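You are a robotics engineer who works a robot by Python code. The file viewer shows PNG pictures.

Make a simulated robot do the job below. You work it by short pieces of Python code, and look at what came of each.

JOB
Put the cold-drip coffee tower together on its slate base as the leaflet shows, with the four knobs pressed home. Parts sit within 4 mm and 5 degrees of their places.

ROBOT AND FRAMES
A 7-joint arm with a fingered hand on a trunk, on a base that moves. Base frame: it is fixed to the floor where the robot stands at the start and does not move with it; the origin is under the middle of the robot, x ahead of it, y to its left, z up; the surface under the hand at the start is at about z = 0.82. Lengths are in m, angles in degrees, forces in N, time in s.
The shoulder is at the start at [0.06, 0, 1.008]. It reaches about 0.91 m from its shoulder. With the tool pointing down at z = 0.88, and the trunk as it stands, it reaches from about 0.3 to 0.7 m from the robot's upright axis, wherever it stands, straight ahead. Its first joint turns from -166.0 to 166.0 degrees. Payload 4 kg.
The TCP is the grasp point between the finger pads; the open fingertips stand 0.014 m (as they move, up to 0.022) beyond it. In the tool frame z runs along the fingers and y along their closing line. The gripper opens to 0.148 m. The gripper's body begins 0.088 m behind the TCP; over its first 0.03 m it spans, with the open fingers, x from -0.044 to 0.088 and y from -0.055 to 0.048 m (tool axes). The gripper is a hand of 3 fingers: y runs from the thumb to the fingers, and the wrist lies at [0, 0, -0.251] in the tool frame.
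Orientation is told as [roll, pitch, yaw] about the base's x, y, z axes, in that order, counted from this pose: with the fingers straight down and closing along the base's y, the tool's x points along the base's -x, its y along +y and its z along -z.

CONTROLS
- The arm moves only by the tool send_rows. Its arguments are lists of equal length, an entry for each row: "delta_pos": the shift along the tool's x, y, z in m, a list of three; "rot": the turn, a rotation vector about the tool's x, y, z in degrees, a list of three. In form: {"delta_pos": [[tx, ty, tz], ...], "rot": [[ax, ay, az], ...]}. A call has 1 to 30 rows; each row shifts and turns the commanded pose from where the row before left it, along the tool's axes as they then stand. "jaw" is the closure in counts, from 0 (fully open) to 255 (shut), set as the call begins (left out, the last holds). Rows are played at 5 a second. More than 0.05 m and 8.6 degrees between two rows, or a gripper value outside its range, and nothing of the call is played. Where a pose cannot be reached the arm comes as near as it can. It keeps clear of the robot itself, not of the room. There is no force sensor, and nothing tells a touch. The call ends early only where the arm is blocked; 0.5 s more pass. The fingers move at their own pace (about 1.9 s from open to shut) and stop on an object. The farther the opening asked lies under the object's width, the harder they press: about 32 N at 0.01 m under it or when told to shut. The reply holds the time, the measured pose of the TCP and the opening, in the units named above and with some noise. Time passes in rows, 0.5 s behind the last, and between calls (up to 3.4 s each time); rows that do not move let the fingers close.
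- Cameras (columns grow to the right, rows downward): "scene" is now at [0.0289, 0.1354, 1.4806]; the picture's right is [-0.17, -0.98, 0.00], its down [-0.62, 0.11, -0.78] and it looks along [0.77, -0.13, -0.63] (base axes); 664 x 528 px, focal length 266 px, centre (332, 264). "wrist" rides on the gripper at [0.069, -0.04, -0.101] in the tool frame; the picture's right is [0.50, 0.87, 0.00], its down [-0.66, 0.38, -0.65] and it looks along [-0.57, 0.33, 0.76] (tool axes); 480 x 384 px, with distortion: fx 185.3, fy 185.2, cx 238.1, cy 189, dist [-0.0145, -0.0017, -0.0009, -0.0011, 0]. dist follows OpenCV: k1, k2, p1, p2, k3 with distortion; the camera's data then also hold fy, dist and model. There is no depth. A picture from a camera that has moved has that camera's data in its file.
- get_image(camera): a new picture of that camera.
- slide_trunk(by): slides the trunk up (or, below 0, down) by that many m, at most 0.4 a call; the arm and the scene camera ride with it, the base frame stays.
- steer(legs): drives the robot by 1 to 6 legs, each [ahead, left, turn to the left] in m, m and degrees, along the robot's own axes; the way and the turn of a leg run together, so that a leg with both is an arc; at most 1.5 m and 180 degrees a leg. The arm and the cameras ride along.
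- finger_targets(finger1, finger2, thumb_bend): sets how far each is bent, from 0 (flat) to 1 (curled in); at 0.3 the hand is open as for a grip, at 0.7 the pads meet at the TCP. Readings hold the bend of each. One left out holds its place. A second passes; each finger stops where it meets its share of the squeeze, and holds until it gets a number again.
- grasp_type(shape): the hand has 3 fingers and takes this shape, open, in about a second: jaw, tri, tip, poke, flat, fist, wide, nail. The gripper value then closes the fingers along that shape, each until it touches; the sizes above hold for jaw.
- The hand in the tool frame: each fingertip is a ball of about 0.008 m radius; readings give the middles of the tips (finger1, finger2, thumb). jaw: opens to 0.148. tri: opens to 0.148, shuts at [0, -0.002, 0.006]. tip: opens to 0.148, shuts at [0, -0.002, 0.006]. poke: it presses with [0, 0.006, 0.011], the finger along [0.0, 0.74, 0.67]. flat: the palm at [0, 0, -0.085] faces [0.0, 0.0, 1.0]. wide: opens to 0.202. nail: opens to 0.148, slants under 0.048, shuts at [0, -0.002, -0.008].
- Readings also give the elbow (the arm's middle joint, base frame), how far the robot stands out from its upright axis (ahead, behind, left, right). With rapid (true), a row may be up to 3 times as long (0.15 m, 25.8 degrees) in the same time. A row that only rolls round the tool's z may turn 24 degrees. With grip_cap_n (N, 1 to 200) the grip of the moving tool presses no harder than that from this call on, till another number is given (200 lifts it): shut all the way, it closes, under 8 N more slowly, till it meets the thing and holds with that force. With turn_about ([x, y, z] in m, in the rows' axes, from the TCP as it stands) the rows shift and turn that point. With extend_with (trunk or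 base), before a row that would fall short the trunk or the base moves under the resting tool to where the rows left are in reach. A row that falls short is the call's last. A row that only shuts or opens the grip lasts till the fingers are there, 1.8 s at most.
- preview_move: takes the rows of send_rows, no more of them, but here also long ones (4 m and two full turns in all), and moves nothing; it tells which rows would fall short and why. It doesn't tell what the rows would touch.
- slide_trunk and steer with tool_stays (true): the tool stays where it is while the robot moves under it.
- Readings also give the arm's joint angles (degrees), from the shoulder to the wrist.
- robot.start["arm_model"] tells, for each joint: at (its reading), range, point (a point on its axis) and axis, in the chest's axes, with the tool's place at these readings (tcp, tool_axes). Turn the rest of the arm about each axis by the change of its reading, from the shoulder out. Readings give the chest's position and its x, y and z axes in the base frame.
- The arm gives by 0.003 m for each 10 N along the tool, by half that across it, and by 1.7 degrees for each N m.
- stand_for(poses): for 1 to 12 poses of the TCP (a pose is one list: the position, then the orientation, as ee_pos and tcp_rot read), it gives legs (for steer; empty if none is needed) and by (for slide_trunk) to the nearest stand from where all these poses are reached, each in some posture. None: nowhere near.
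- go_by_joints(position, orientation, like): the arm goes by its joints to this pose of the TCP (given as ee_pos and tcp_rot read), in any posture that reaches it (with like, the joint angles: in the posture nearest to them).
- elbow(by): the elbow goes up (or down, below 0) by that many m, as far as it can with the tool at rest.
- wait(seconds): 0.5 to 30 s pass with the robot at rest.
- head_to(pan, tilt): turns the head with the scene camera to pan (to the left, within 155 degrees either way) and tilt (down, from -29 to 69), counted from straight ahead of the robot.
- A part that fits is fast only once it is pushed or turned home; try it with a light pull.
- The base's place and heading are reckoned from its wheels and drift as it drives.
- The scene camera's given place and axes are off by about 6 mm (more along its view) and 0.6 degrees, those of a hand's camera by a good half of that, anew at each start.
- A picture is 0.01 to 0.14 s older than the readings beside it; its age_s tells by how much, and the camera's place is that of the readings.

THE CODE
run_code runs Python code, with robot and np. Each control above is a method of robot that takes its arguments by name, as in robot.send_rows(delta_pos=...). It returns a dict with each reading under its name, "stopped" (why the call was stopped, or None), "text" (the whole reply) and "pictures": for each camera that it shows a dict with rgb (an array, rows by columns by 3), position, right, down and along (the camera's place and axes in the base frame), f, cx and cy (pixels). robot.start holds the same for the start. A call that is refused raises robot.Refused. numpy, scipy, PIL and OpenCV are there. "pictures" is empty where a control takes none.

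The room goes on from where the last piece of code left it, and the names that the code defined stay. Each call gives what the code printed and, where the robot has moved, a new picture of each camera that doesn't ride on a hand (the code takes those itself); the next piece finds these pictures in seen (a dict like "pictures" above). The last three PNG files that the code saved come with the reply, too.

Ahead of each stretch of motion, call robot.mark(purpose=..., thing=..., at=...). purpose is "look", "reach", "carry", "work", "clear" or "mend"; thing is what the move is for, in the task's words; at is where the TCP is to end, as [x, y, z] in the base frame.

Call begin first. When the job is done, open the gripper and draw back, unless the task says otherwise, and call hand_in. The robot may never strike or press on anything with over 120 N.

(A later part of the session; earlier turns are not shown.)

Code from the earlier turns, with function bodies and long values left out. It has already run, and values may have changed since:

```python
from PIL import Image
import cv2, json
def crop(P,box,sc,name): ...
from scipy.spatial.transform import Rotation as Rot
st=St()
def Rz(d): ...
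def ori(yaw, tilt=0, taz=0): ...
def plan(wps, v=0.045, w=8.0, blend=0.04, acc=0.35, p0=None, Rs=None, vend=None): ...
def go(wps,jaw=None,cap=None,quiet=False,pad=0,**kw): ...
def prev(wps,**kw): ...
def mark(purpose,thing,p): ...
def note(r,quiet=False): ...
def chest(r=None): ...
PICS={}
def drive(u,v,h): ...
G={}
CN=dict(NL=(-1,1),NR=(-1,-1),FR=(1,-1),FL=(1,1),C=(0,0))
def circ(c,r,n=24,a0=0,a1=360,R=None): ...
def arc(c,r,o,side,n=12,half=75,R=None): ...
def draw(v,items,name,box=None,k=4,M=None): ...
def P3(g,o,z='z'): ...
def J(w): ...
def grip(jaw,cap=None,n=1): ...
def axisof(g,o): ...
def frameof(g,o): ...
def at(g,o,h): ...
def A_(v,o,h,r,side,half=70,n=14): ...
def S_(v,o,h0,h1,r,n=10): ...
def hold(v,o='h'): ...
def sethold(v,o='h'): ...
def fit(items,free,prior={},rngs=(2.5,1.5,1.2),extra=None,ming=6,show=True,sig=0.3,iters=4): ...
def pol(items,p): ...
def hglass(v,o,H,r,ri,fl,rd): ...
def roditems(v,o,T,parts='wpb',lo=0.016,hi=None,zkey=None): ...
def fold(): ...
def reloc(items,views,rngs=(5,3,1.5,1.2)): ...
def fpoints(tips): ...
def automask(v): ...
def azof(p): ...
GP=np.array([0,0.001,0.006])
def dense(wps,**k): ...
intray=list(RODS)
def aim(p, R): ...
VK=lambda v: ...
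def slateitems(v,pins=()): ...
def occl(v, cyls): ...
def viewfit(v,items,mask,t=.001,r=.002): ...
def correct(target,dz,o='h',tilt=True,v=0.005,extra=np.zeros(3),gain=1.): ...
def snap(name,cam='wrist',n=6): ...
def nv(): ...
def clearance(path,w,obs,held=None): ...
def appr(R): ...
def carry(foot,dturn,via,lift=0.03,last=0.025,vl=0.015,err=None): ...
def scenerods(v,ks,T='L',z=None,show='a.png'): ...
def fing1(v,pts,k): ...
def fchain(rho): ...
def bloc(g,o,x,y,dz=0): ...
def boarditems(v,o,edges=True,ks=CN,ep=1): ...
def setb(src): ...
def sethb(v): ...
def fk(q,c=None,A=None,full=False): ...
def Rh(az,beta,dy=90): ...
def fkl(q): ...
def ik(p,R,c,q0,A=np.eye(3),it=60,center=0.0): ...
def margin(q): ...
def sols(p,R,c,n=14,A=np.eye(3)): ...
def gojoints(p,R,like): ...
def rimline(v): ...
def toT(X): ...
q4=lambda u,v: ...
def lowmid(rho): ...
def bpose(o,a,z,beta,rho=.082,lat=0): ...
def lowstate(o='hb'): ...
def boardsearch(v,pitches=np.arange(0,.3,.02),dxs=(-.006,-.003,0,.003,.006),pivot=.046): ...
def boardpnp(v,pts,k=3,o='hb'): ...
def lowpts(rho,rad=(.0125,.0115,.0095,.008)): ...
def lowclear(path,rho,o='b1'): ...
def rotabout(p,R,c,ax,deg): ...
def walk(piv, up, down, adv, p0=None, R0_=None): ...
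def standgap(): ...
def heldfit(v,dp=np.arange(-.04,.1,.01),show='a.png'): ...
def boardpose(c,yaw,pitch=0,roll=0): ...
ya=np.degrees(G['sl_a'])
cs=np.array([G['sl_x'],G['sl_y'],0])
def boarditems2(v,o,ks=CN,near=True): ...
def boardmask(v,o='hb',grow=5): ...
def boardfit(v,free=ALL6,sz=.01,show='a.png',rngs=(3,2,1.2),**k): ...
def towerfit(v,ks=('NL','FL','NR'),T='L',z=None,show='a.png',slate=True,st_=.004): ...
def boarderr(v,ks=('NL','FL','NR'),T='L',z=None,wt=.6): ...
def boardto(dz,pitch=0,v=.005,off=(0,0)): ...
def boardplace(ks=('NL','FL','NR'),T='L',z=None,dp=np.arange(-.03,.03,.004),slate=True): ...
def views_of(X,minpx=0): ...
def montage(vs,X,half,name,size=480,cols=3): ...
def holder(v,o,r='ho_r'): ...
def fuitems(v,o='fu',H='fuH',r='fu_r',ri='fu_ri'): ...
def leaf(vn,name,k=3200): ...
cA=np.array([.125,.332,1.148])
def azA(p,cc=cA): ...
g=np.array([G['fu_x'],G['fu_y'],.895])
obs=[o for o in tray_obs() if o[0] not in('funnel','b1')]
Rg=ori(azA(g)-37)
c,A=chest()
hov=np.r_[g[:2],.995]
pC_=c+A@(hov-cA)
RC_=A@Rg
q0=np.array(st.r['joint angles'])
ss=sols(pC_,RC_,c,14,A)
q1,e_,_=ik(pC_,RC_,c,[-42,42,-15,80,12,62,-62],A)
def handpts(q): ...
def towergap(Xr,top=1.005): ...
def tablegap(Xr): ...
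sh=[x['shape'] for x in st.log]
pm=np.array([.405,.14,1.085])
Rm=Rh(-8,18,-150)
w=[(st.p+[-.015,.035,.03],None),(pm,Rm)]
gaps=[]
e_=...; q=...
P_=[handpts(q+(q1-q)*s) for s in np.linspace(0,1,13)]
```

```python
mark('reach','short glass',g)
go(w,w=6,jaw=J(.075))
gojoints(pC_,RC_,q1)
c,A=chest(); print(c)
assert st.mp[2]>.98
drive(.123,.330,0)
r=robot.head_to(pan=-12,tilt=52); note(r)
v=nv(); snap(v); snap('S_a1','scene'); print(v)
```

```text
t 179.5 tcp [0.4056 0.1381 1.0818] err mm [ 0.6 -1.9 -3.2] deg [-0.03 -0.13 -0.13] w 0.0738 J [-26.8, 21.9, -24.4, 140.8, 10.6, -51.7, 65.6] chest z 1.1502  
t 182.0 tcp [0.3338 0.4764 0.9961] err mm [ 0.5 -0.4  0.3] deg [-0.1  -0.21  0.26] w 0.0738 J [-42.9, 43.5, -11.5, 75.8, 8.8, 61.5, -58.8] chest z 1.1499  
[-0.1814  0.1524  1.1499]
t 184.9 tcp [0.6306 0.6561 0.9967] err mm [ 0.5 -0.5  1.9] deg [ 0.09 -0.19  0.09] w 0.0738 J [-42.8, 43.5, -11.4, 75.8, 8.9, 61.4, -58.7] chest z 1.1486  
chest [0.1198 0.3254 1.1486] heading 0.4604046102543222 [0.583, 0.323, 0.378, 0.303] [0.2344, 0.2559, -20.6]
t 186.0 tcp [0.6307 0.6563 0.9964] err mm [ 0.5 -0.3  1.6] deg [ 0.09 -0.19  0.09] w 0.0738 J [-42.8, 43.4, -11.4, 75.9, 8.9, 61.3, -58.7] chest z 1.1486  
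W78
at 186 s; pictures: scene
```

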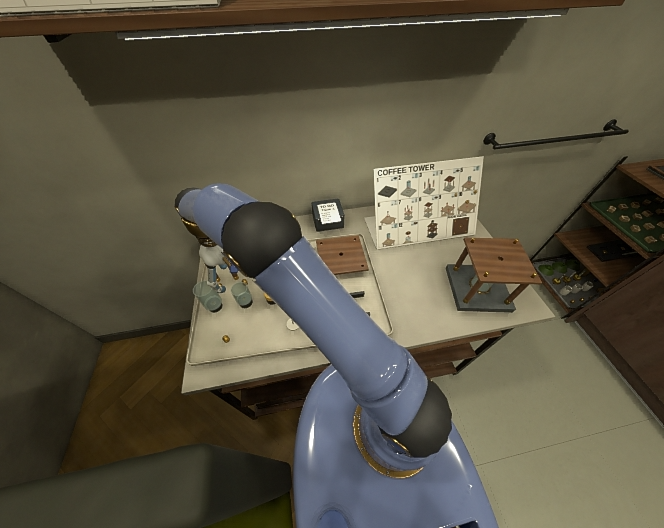

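```python
print(intray, st.stand, PICS[v]['stand'])
G.update(t1_x=G['sl_x'],t1_y=G['sl_y'],t1_z=.9905,t1_a=G['sl_a'],t1_tx=0.,t1_ty=0.,b2_tx=0.,b2_ty=0.)
def krods(v,ks=None): return sum([pol(roditems(v,o,'K','wb',zkey='ty_z'),1) for o in (intray if ks is None else ks)],[])
its=krods(v)+pol(holder(v,'fu'),1)+slateitems('S_a1')+boarditems2('S_a1','t1',ks=())+boarditems2('S_a1','b2',ks=())
draw(v,its,'a.png',(0,0,480,384),3); draw('S_a1',its,'b.png',(300,215,560,330),6)
```

```text
['K1', 'K2', 'K3', 'K4'] 7 7
at 186 s; pictures: a.png, b.png
```

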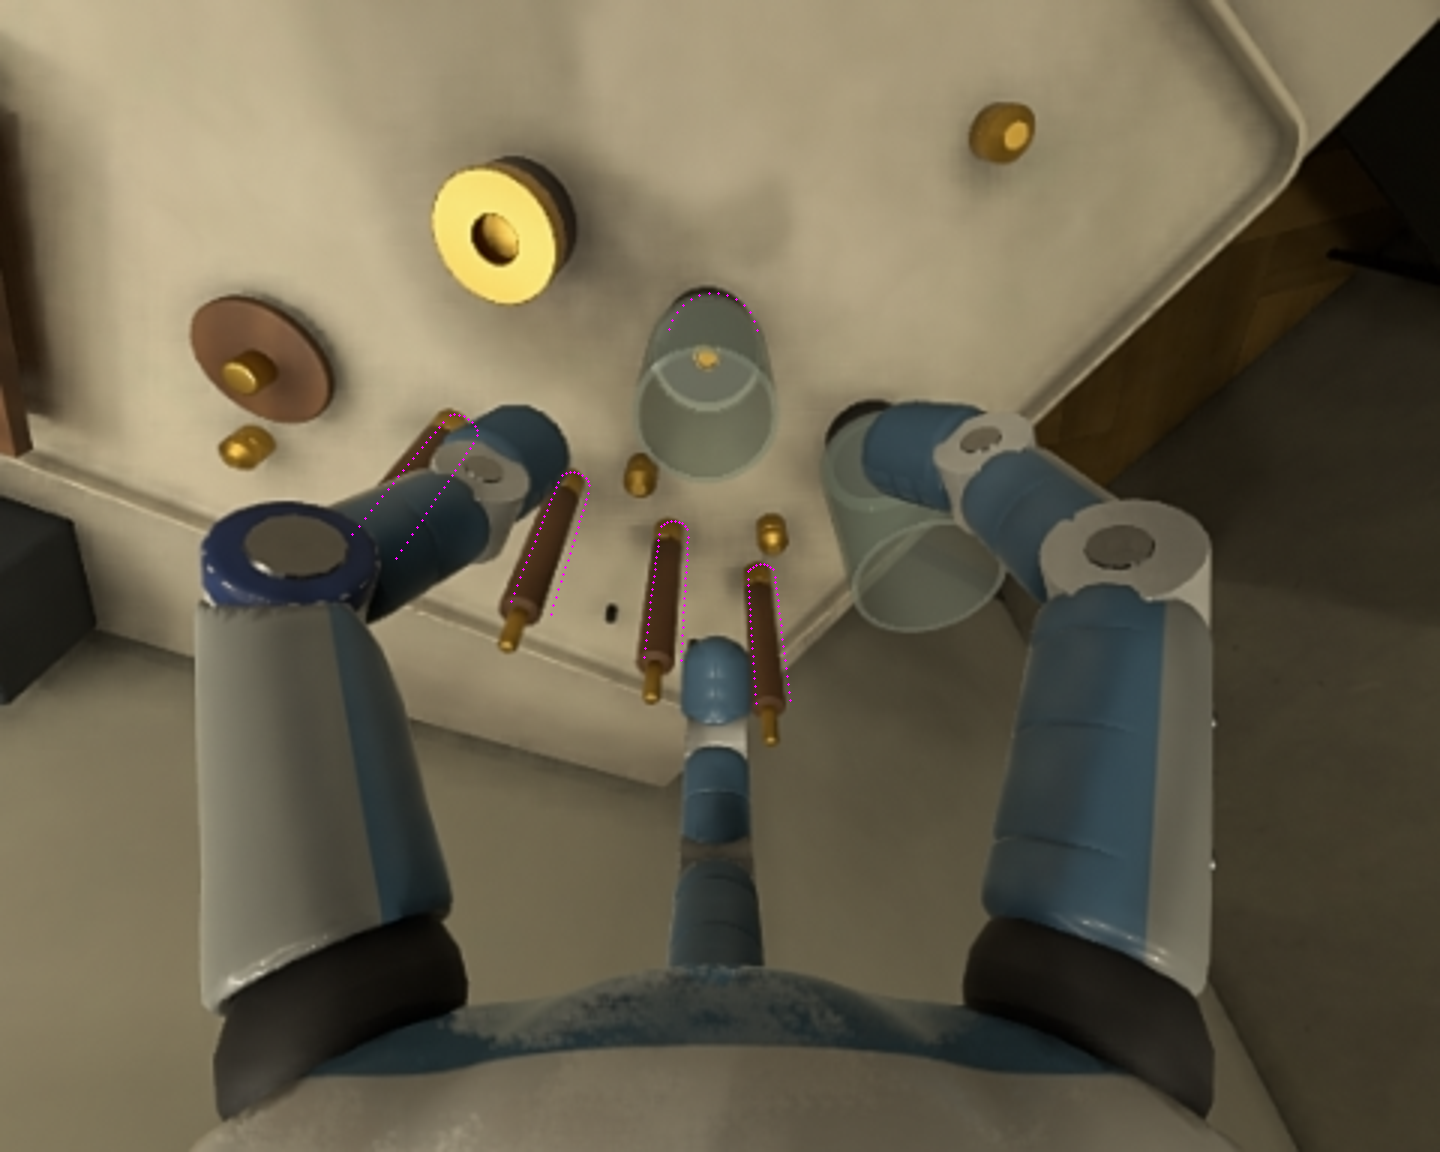

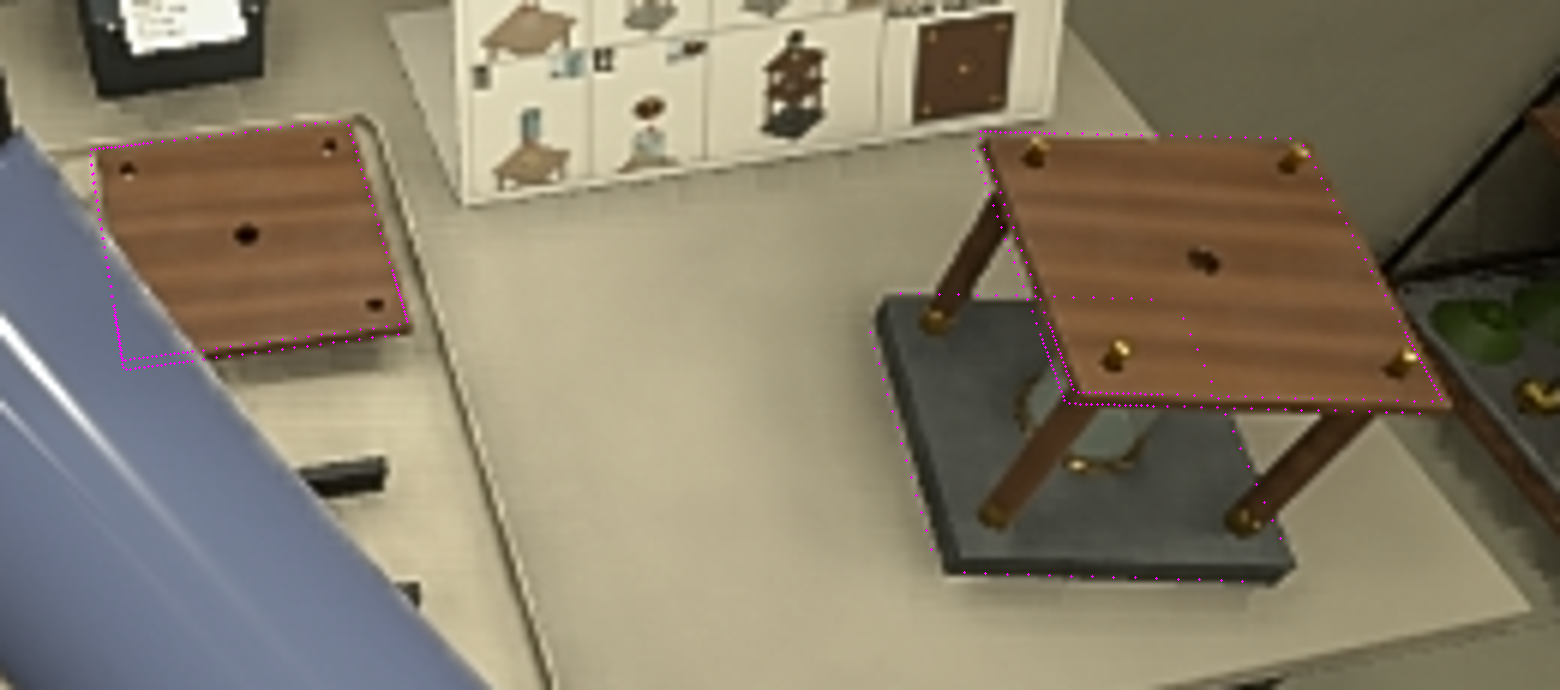

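```python
def polymask(v,polys):
    m=np.zeros(PICS[v]['rgb'].shape[:2],np.uint8)
    for p in polys: cv2.fillPoly(m,[np.round(np.array(p)).astype(np.int32)],1)
    return m>0
PICS['S_a1']['mask']=polymask('S_a1',[[(300,232),(312,245),(338,275),(384,330),(300,330)],[(466,240),(514,240),(537,280),(480,281)]])
its=krods(v,['K2','K3','K4'])+pol(holder(v,'fu'),1)+slateitems('S_a1')+boarditems2('S_a1','t1',ks=())+boarditems2('S_a1','b2',ks=())
M=reloc(its,[v,'S_a1'],rngs=(4,2.5,1.5,1.2)); print({k:round(G[k],4) for k in VK(v)+VK('S_a1')}); fold()
G['fu_ri']=.0232; G['fu_f']=.002
it=hglass(v,'fu','fuH','fu_r','fu_ri','fu_f','fu_r')[:4]+pol(S_(v,'fu',.004,'fuH','fu_r'),1)+pol(A_(v,'fu','fuH','fu_r','far',70),1)
M2=fit(it+fuitems('W4')+fuitems('W5')+fuitems('S17'),['fu_x','fu_y','fuH','fu_r','fu_ri','fu_f'],{},rngs=(2,1.2),ming=2.5)
draw(v,its+it,'a.png',(140,70,340,250),6,M+M2); print(chest()[0])
```

```text
st7_x=0.0035(0.6) st7_y=0.0018(0.7) st7_a=0.0036(1.1) | n 386 med 0.12 rms 0.25
{'W78_tx': np.float64(-0.0006), 'W78_ty': np.float64(0.0001), 'W78_tz': np.float64(-0.0005), 'W78_rx': np.float64(-0.0004), 'W78_ry': np.float64(0.0011), 'W78_rz': np.float64(-0.0003), 'S_a1_tx': np.float64(0.0006), 'S_a1_ty': np.float64(-0.0001), 'S_a1_tz': np.float64(-0.0008), 'S_a1_rx': np.float64(-0.0008), 'S_a1_ry': np.float64(0.0021), 'S_a1_rz': np.float64(-0.001)}
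fu_x=0.6384(0.1) fu_y=0.6594(0.1) fuH=0.0599(0.1) fu_r=0.0255(0.1) fu_ri=0.0236(0.1) fu_f=0.0033(0.4) | n 258 med 0.25 rms 0.42
[0.123  0.3274 1.1486]
at 186 s; pictures: a.png
```

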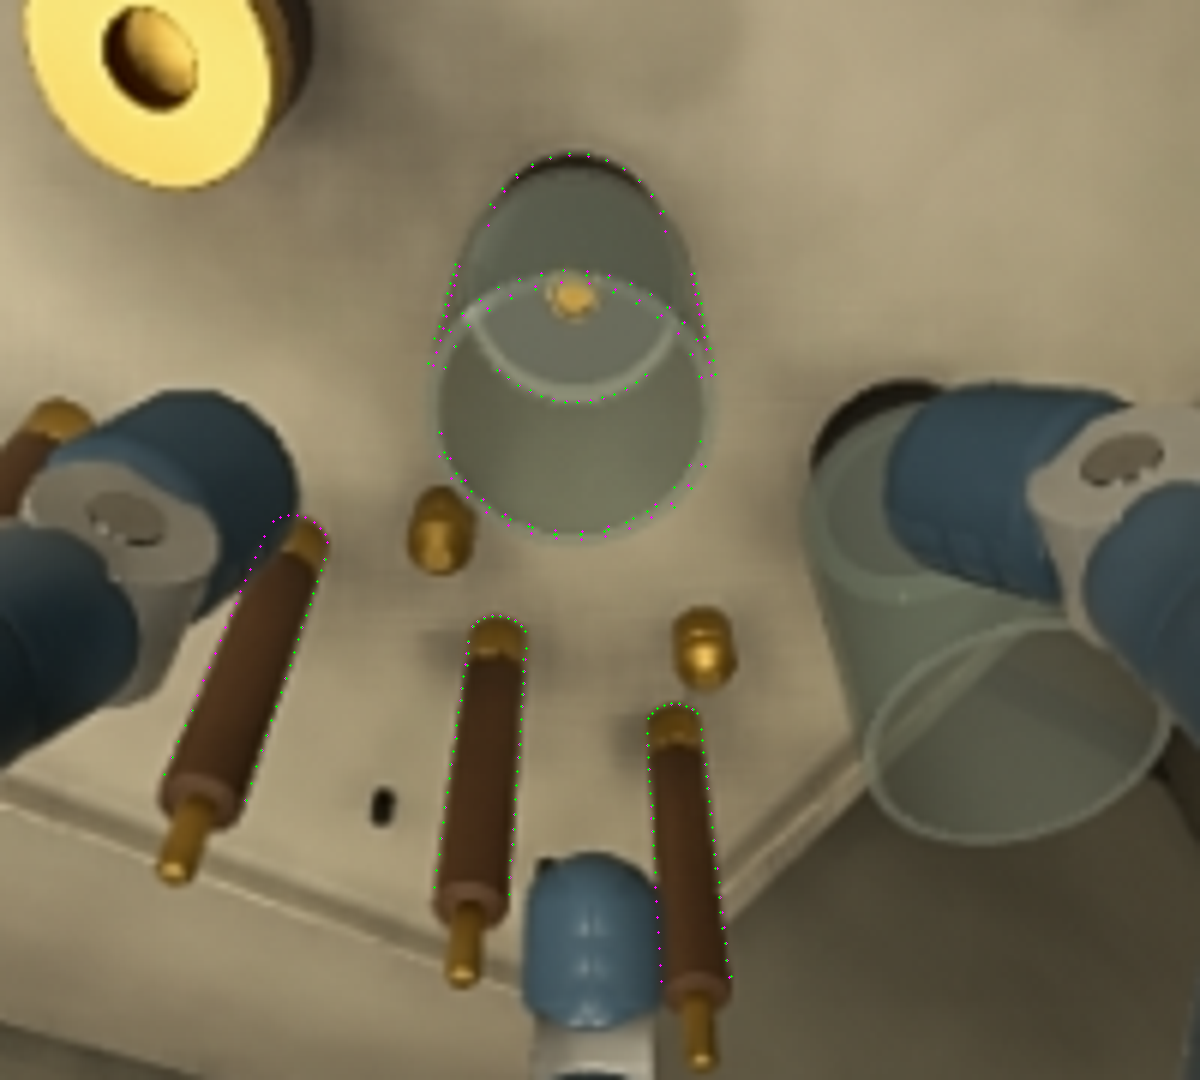

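```python
g=np.array([G['fu_x'],G['fu_y'],.8945]); pg=g-Rg@GP; pc,Rc_=aim(pg,Rg); pc[2]=pg[2]-.0005
mark('reach','short glass',pg)
go([(np.r_[pc[:2],.945],Rc_,.025),(pc,Rc_,.018)],jaw=J(.072),blend=.02)
e=(g-(st.mp+st.mR@GP)); print('off mm',e*1e3)
if np.linalg.norm(e[:2])>.0025: go([(st.p+np.r_[e[:2],0],None,.003)],acc=1)
grip(255,10)
v=nv(); snap(v)
def glassitems(v,o='h',H='fuH',r='fu_r',ri='fu_ri',fl='fu_f',outer=True):
    it=pol(A_(v,o,H,r,'near',50),-1)+pol(A_(v,o,H,ri,'far',80),1)+pol(A_(v,o,H,ri,'near',60),1)+pol(A_(v,o,fl,ri,'far',55),-1)
    if outer: it+=pol(S_(v,o,.004,H,r),1)+pol(A_(v,o,H,r,'far',70),1)
    return it
G.update(h_x=G['fu_x'],h_y=G['fu_y'],h_z=G['fu_z'],h_tx=0.,h_ty=0.)
it=glassitems(v); M=fit(it,['h_x','h_y','h_z','h_tx','h_ty'],{'h_z':(G['fu_z'],.001),'h_tx':(0,.02),'h_ty':(0,.02)},rngs=(3,2,1.2),ming=2.5); hold(v)
draw(v,it,'a.png',(150,80,330,280),6,M)
```

```text
t 187.8 tcp [0.6407 0.6588 0.9021] err mm [ 2.1 -0.5  2.1] deg [ 0.27 -0.2   0.29] w 0.071 J [-41.1, 52.6, -9.5, 76.6, 9.6, 51.4, -59.1] chest z 1.1486  
off mm [-2.3155 -0.444  -1.6035]
t 189.3 tcp [0.6407 0.6588 0.9021] err mm [ 2.1 -0.6  2.1] deg [ 0.27 -0.3   0.29] w 0.0464 J [-41.1, 52.5, -9.5, 76.7, 9.6, 51.4, -59.1] chest z 1.1486  
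  tips [[0.0281, 0.0173, 0.006], [-0.0267, 0.0167, 0.0055], [0.0002, -0.0284, 0.0059]] centre [0.0009 0.0026 0.0058] rho 0.0310 [0.57, 0.58, 0.58]
h_x=0.6393(0.2) h_y=0.6612(0.2) h_z=0.8508(0.3) h_tx=0.0028(2.0) h_ty=-0.0009(2.7) | n 41 med 0.28 rms 0.51
in hand: foot [0.0007 0.0014 0.0509] axis [-0.0058  0.0027 -1.    ]
at 189 s; pictures: scene, a.png
```

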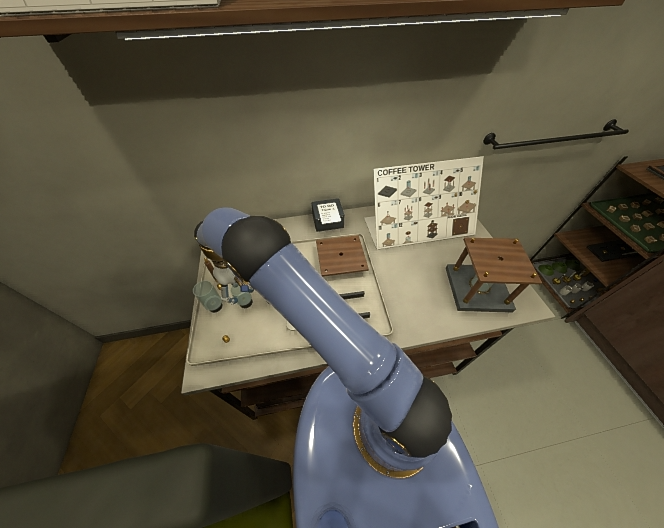

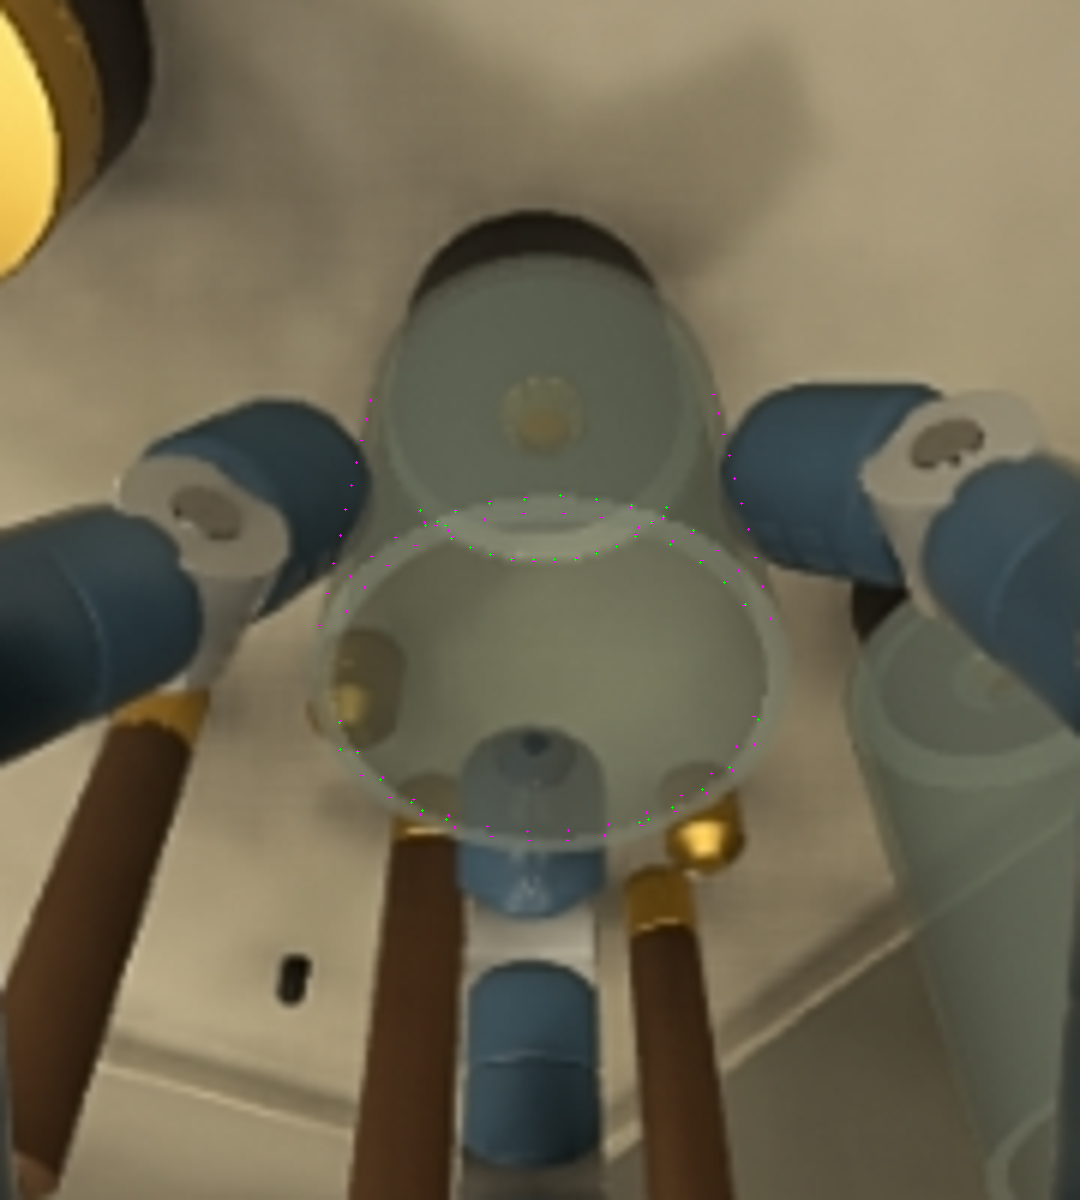

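```python
G.update(fu_rd=.0245,fu_sp=.0055)
def glassitems(v,o='h',p='fu',base=True):
    H,r,ri,fl=p+'H',p+'_r',p+'_ri',p+'_f'
    it=pol(A_(v,o,H,r,'near',50),-1)+pol(A_(v,o,H,ri,'far',80),1)+pol(A_(v,o,H,ri,'near',65),1)+pol(A_(v,o,fl,ri,'far',50),-1)
    it+=pol(S_(v,o,.004,H,r),1)+pol(A_(v,o,H,r,'far',85),1)
    if base: it+=pol(A_(v,o,0,p+'_rd','near',40),-1)
    for _,f in it: f.nomask=True
    return it
it=glassitems(v)
M=fit(it+glassitems('W78','fu')+fuitems('W4')+fuitems('W5')+fuitems('S17'),['h_x','h_y','h_tx','h_ty','fu_x','fu_y','fuH','fu_r','fu_ri','fu_f','fu_rd'],{'h_tx':(0,.02),'h_ty':(0,.02)},rngs=(2,1.5,1.2),ming=2.)
M=fit(it,['h_x','h_y','h_z','h_tx','h_ty','fu_r','fu_ri','fu_f'],{'h_z':(G['fu_z'],.0005),'h_tx':(0,.02),'h_ty':(0,.02),'fu_r':(G['fu_r'],.0003),'fu_ri':(G['fu_ri'],.0003),'fu_f':(G['fu_f'],.0005)},rngs=(1.5,1.2),ming=2.); hold(v)
draw(v,it,'a.png',(190,110,290,230),11,M)
```

```text
h_x=0.6392(0.1) h_y=0.6614(0.1) h_tx=0.0021(1.9) h_ty=0.0026(1.8) fu_x=0.6385(0.1) fu_y=0.6594(0.1) fuH=0.0606(0.1) fu_r=0.0259(0.0) fu_ri=0.0236(0.0) fu_f=0.0033(0.3) fu_rd=0.0256(0.1) | n 354 med 0.23 rms 0.42
h_x=0.6390(0.1) h_y=0.6613(0.1) h_z=0.8513(0.3) h_tx=0.0018(2.4) h_ty=0.0021(2.0) fu_r=0.0261(0.1) fu_ri=0.0235(0.1) fu_f=0.0032(0.2) | n 80 med 0.11 rms 0.24
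in hand: foot [0.001  0.0015 0.0503] axis [-0.0048  0.0057 -1.    ]
at 189 s; pictures: a.png
```

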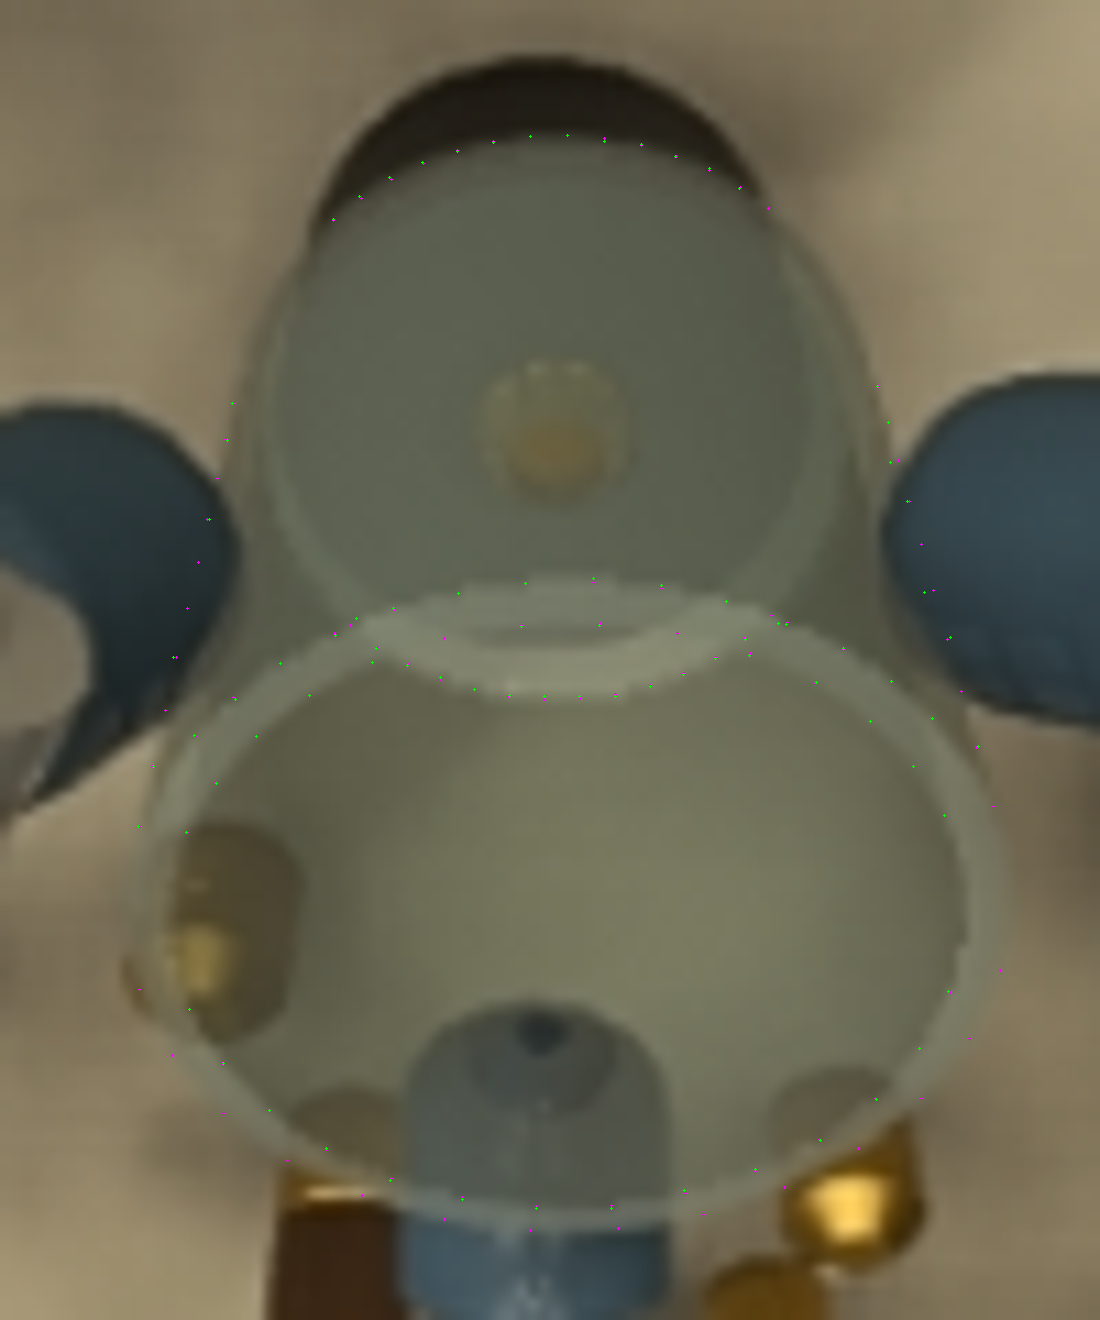

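```python
T1=np.array([G['sl_x'],G['sl_y'],.9905]); dt=azof(T1)-azof(g); print(dt)
w=carry(T1+[0,0,.034],dt,[([.632,.62,.945],.04),([.60,.33,1.03],.42),([.555,.0,1.065],.85)],lift=.032,last=.022,vl=.012)
mark('carry','short glass',w[-1][0]-[0,0,.034])
go(w,blend=.05); v=nv(); snap(v); sethold(v)
it=glassitems(v,base=False); M=fit(it,['h_x','h_y','h_z','h_tx','h_ty'],{'h_z':(G['h_z'],.001),'h_tx':(0,.02),'h_ty':(0,.02)},rngs=(2,1.5,1.2),ming=2.); hold(v)
it1=boarditems2(v,'t1',ks=())
draw(v,it+it1,'a.png',(0,0,480,384),3,M); crop(PICS[v],(190,90,290,230),10,'b.png')
```

```text
-88.97011094208801
max wrist dist 0.607
t 195.0 tcp [ 0.5317 -0.1328  1.0752] err mm [0.8 0.8 0.4] deg [ 0.17 -0.47 -0.23] w 0.0455 J [33.7, 47.7, -40.3, 62.4, 29.8, 78.7, -68.9] chest z 1.15  
h_x=0.5347(0.2) h_y=-0.1328(0.2) h_z=1.0251(0.2) h_tx=-0.0201(2.1) h_ty=0.0039(1.6) | n 62 med 0.14 rms 0.30
in hand: foot [0.0005 0.0019 0.0503] axis [ 0.0022 -0.0057 -1.    ]
at 195 s; pictures: scene, a.png, b.png
```

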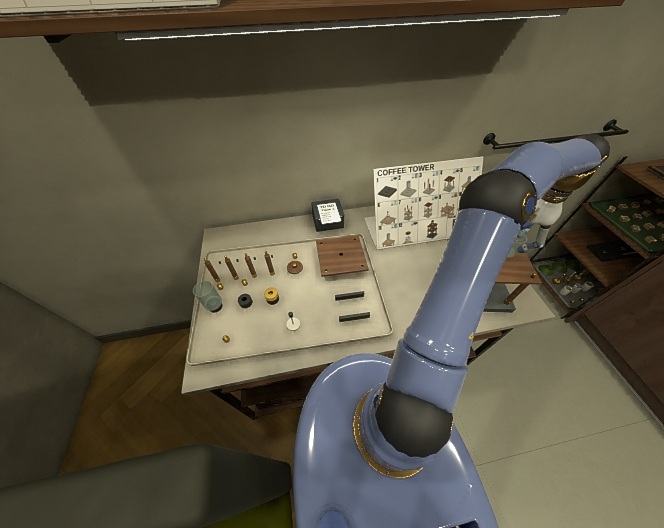

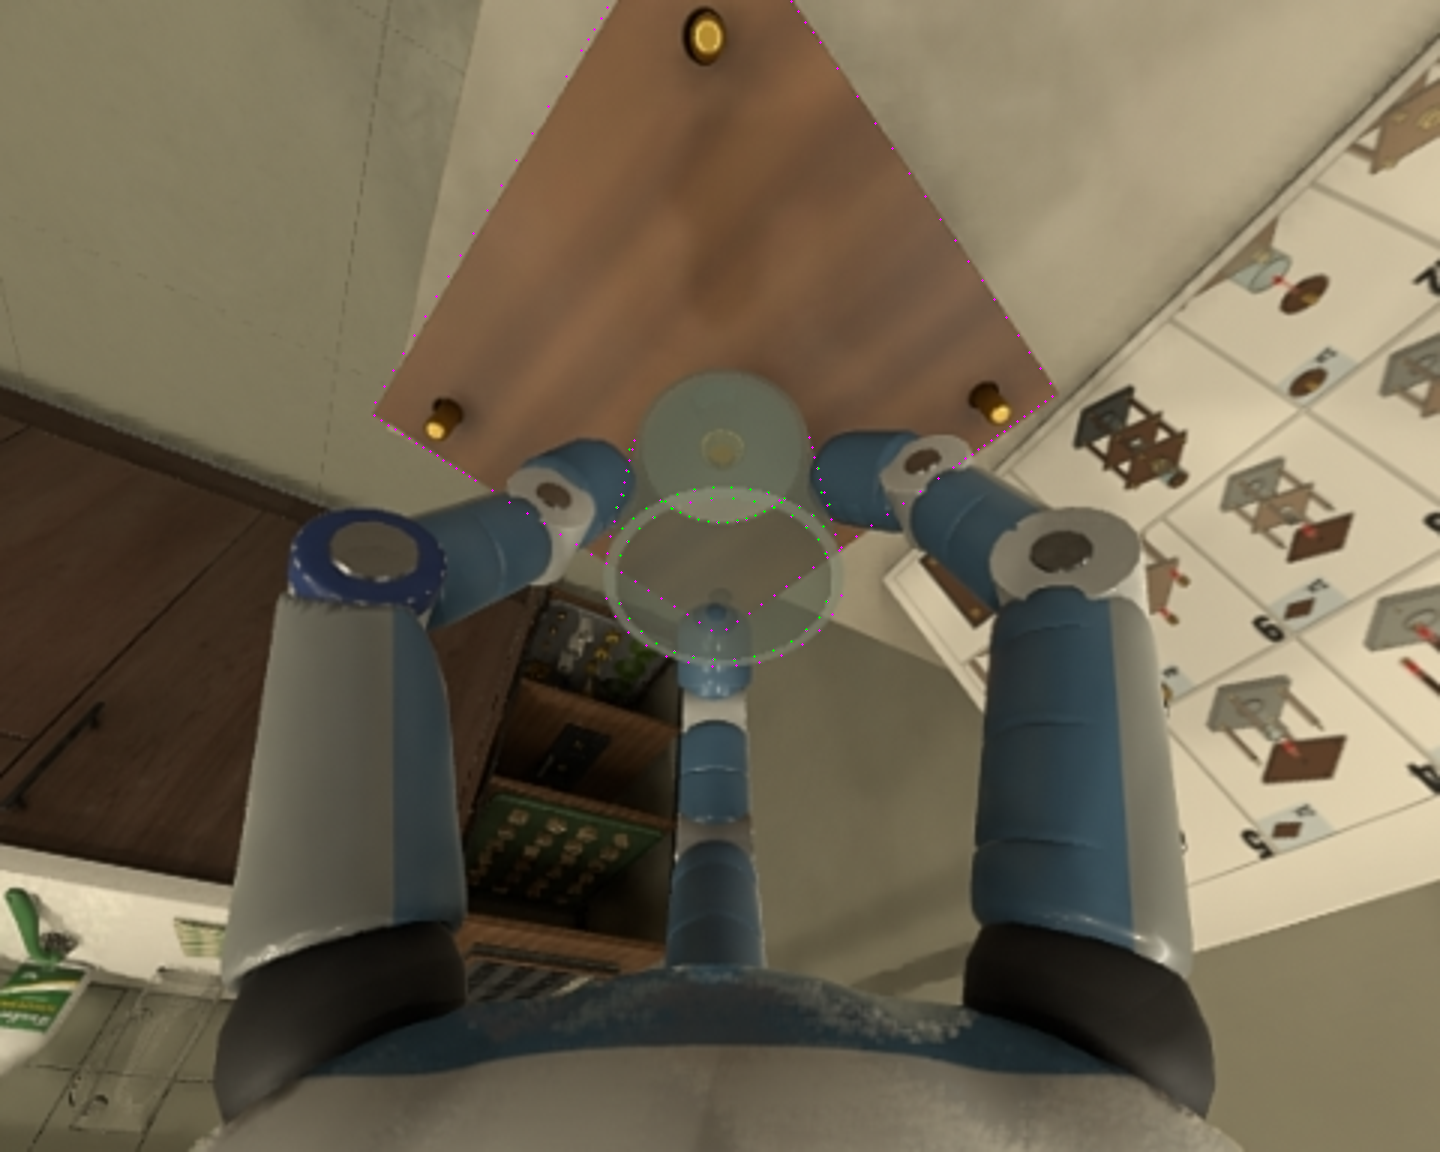

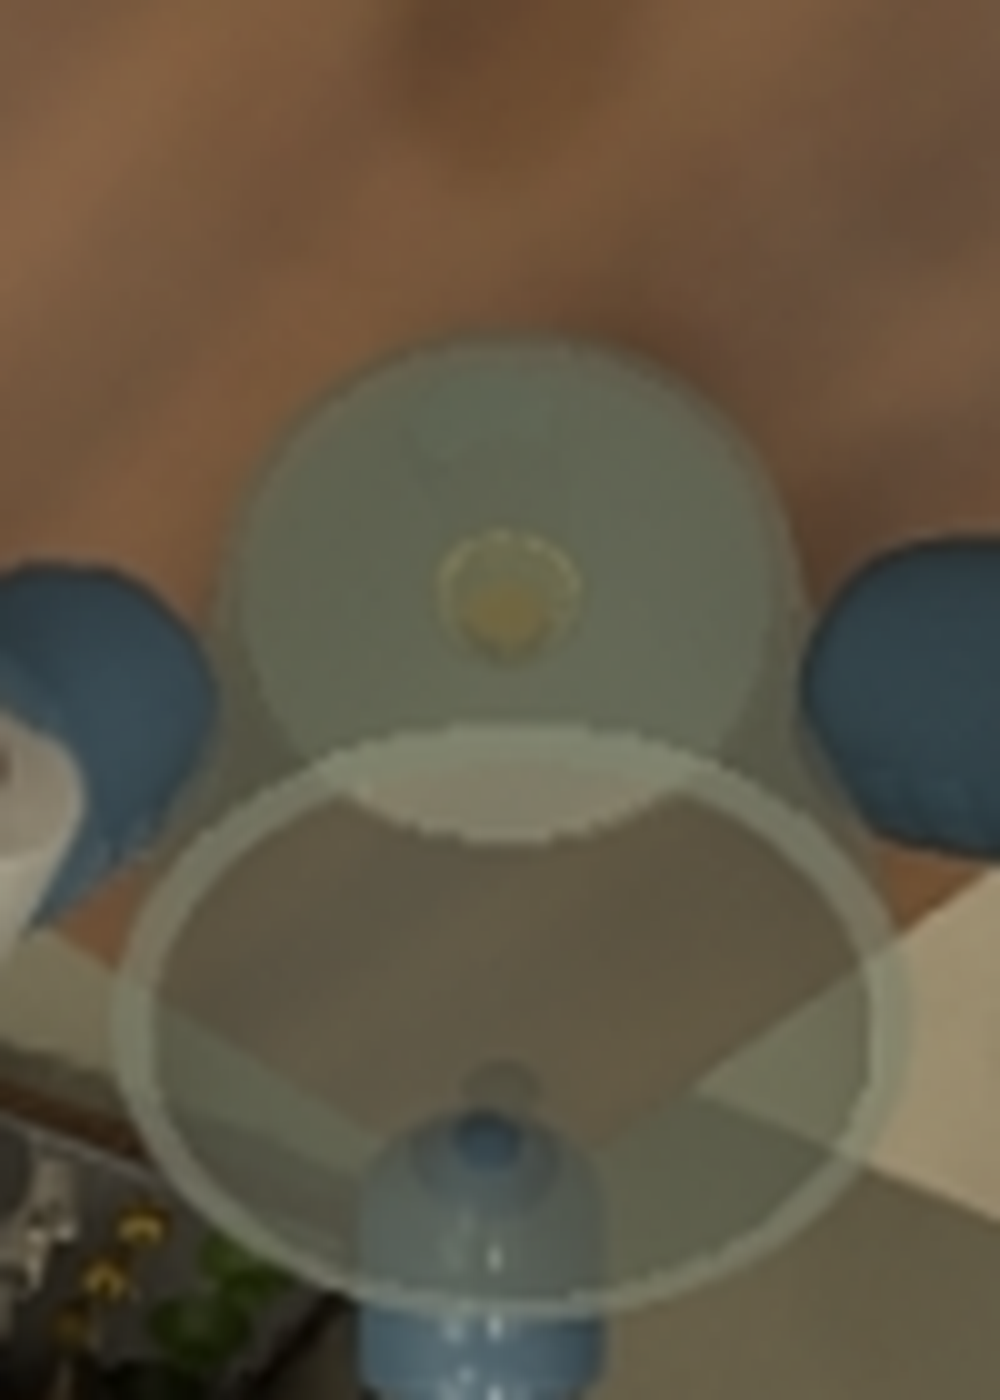

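```python
GRN=(.8,-.3,-.5)
def glassitems2(v,o='h',p='fu',bg=GRN):
    H,r,ri,fl=p+'H',p+'_r',p+'_ri',p+'_f'
    it=pol(A_(v,o,H,r,'near',50),-1)+pol(A_(v,o,H,ri,'near',55),1)+pol(A_(v,o,fl,ri,'far',40),-1)+A_(v,o,H,ri,'far',85,24)+A_(v,o,H,r,'far',85,24)
    it+=pol(A_(v,o,0,p+'_rd','near',75,20),bg)
    for _,f in it: f.nomask=True
    return it
def glassmask(v,o='h',p='fu'): return occl(v,[(P3(G,o),at(G,o,p+'H'),G[p+'_r']+.002)])
def pinitems(v,o,ks,h=.013):
    it=[]
    for k in ks: it+=pol([(v,lambda g,c,k=k:arc(bloc(g,o,CN[k][0]*.066,CN[k][1]*.066),g['rh'],c,'near',10,60,frameof(g,o)))],1)
    return it
def inview(v,o='h'):
    P=PICS[v]; D=Rot.from_rotvec([G[v+'_r'+a] for a in 'xyz']).as_matrix(); X=P['tcp']+D@(P3(G,o)-P['tcp'])+[G[v+'_t'+a] for a in 'xyz']; a=D@axisof(G,o)
    G.update({o+'_x':X[0],o+'_y':X[1],o+'_z':X[2],o+'_tx':a[0]/a[2],o+'_ty':a[1]/a[2]})
def glassplace(v,p='fu',o='t1',L=.02,tgt=None,extra=lambda v:[],bg=GRN,ks=('NL','NR','FL')):
    if v not in PICS: snap(v)
    for key in VK(v): G.pop(key,None)
    hp0=st.hp.copy(); sethold(v); automask(v); it=glassitems2(v,'h',p,bg)
    M=fit(it,['h_x','h_y','h_z','h_tx','h_ty'],{'h_z':(G['h_z'],.001),'h_tx':(G['h_tx'],.02),'h_ty':(G['h_ty'],.02)},rngs=(2,1.5,1.2),ming=2.); hold(v); st.moved=np.linalg.norm(st.hp-hp0)
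    it1=boarditems2(v,o,ks=())+pinitems(v,o,ks)+extra(v); M1=viewfit(v,it1,glassmask(v,'h',p),.002,.003); inview(v)
    e=(P3(G,o) if tgt is None else tgt)-at(G,'h',-L); print('hole - spout tip mm',np.round(e*1e3,1),'foot above %.1f'%((G['h_z']-(G[o+'_z'] if tgt is None else tgt[2]))*1e3),'tilt deg',np.degrees([G['h_tx'],G['h_ty']]).round(2),'moved %.1f'%(st.moved*1e3))
    draw(v,it1+it,'a.png',(110,0,370,240),5,M+M1); return e
e=glassplace(v)
sp=[(v,lambda g,c:circ(at(g,'h',.0033),.0042,16))]+[(v,lambda g,c:circ(at(g,'h',0),.0065,20))]+[(v,lambda g,c:circ(P3(g,'t1'),g['rc'],24))]
im=draw(v,sp,None,(220,120,260,165),24).astype(float); Image.fromarray(np.clip((im-np.median(im,(0,1)))*5+128,0,255).astype(np.uint8)).save('b.png')
```

```text
h_x=0.5346(0.1) h_y=-0.1328(0.1) h_z=1.0251(0.1) h_tx=-0.0190(1.5) h_ty=0.0034(1.2) | n 102 med 0.11 rms 0.17
in hand: foot [0.0005 0.0018 0.0503] axis [ 0.0017 -0.0047 -1.    ]
W80_tx=-0.0012(0.2) W80_ty=-0.0001(0.2) W80_tz=-0.0000(0.1) | n 98 med 0.09 rms 0.14
hole - spout tip mm [ -1.7  -0.8 -14.6] foot above 34.6 tilt deg [-1.15  0.25] moved 0.1
at 195 s; pictures: a.png, b.png
```

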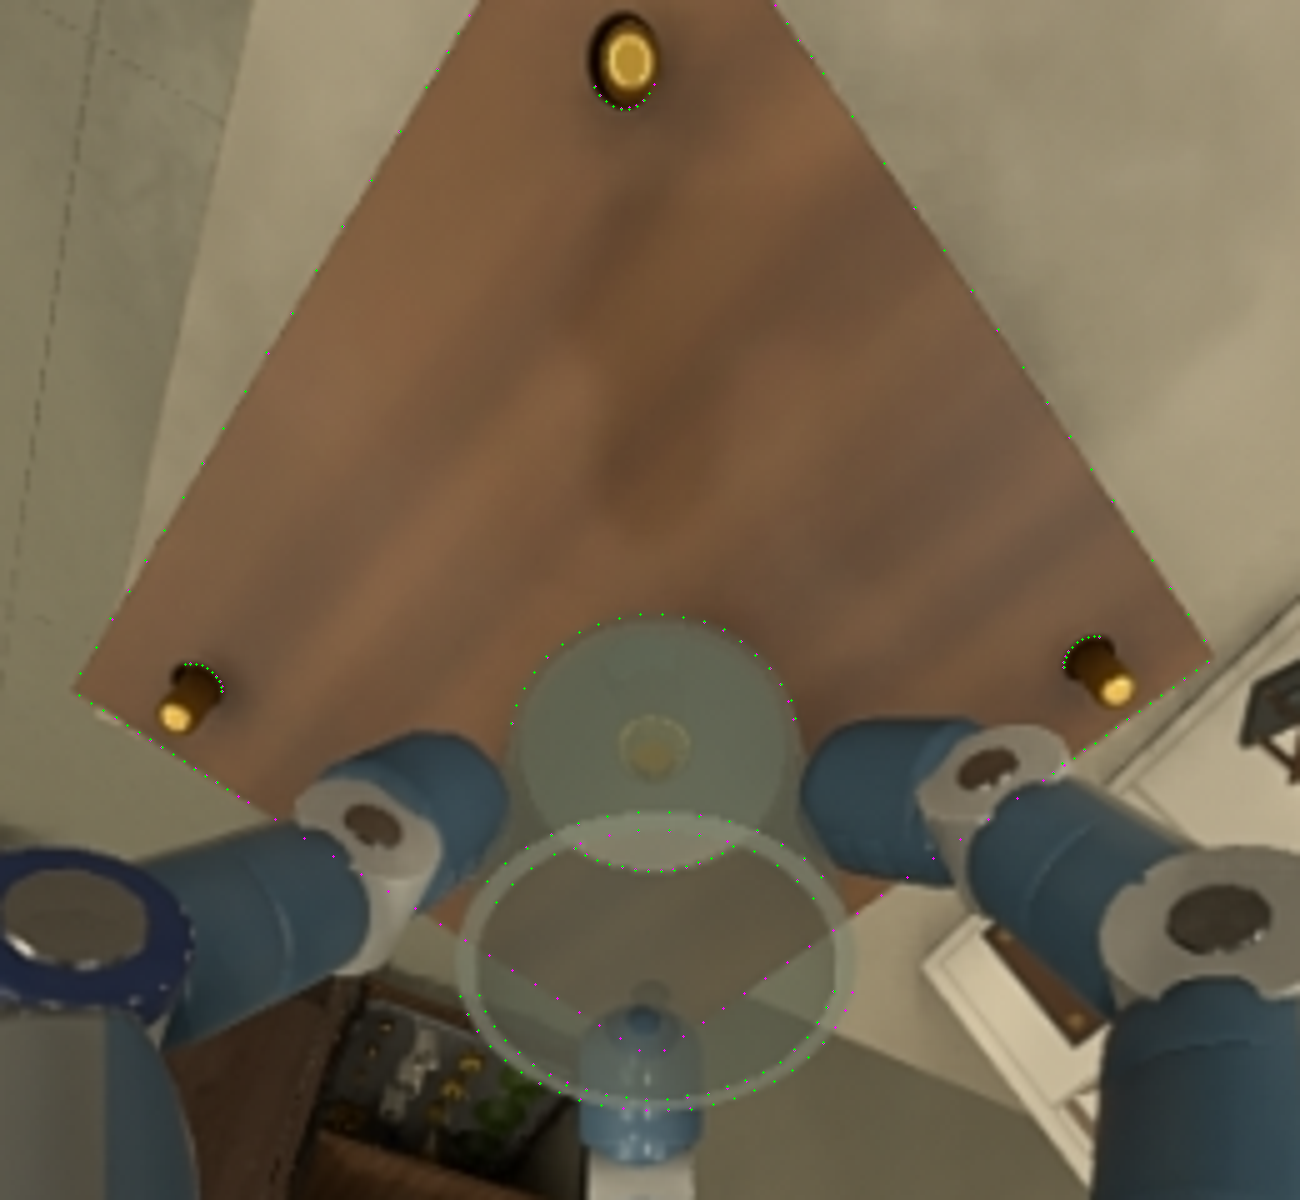

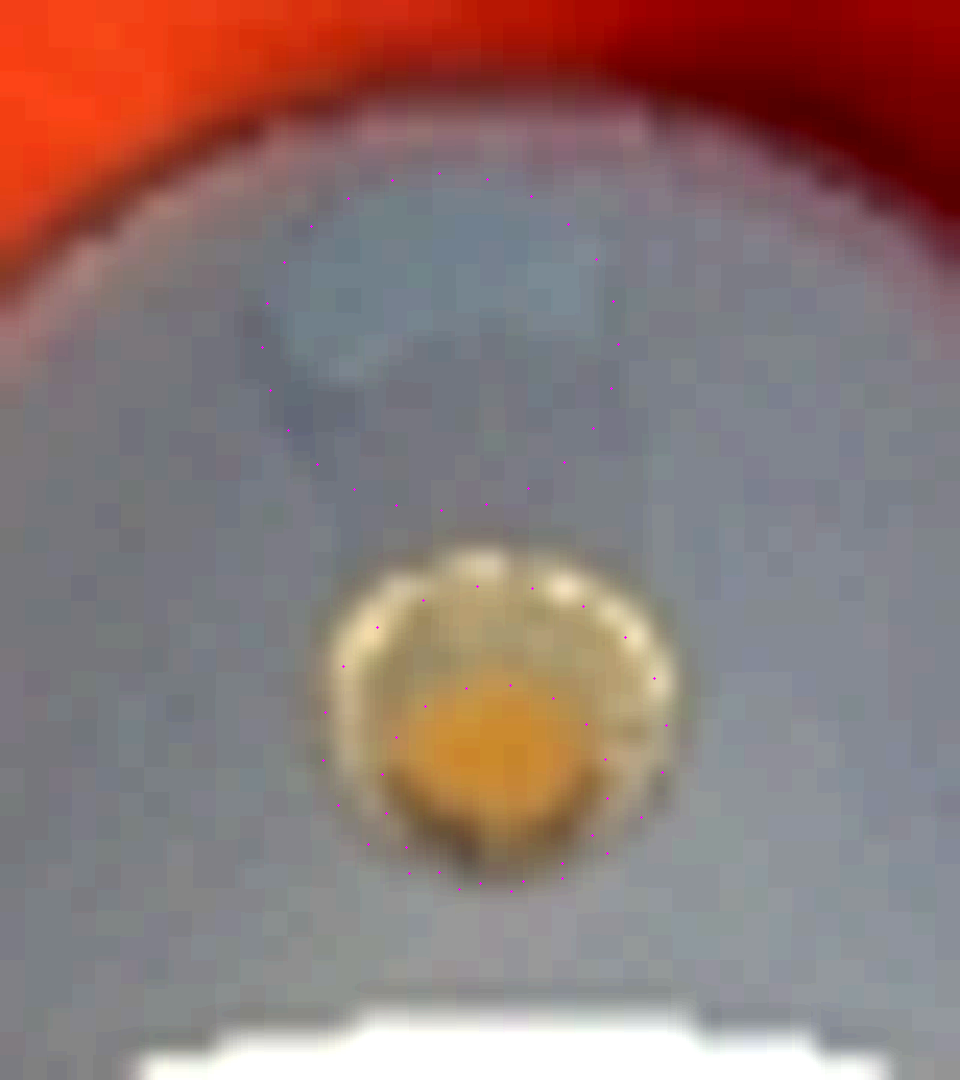

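```python
correct(T1,.0095); v=nv(); e=glassplace(v)
```

```text
shift mm [-1.3 -0.9 -9.5] turn deg 1.18
t 195.8 tcp [ 0.5318 -0.1346  1.0651] err mm [ 1.3  0.1 -0.2] deg [ 0.22 -0.22 -0.13] w 0.0457 J [33.9, 49.1, -40.1, 61.6, 29.4, 79.0, -68.5] chest z 1.15  
h_x=0.5328(0.1) h_y=-0.1334(0.1) h_z=1.0149(0.1) h_tx=0.0053(1.5) h_ty=-0.0032(1.2) | n 102 med 0.10 rms 0.17
in hand: foot [0.0007 0.0018 0.0503] axis [ 0.0008 -0.0047 -1.    ]
W81_tx=-0.0011(0.1) W81_ty=-0.0004(0.2) W81_tz=0.0005(0.1) | n 92 med 0.09 rms 0.15
hole - spout tip mm [ 0.4 -0.2 -5. ] foot above 25.0 tilt deg [ 0.19 -0.18] moved 0.2
at 196 s; pictures: scene, a.png
```

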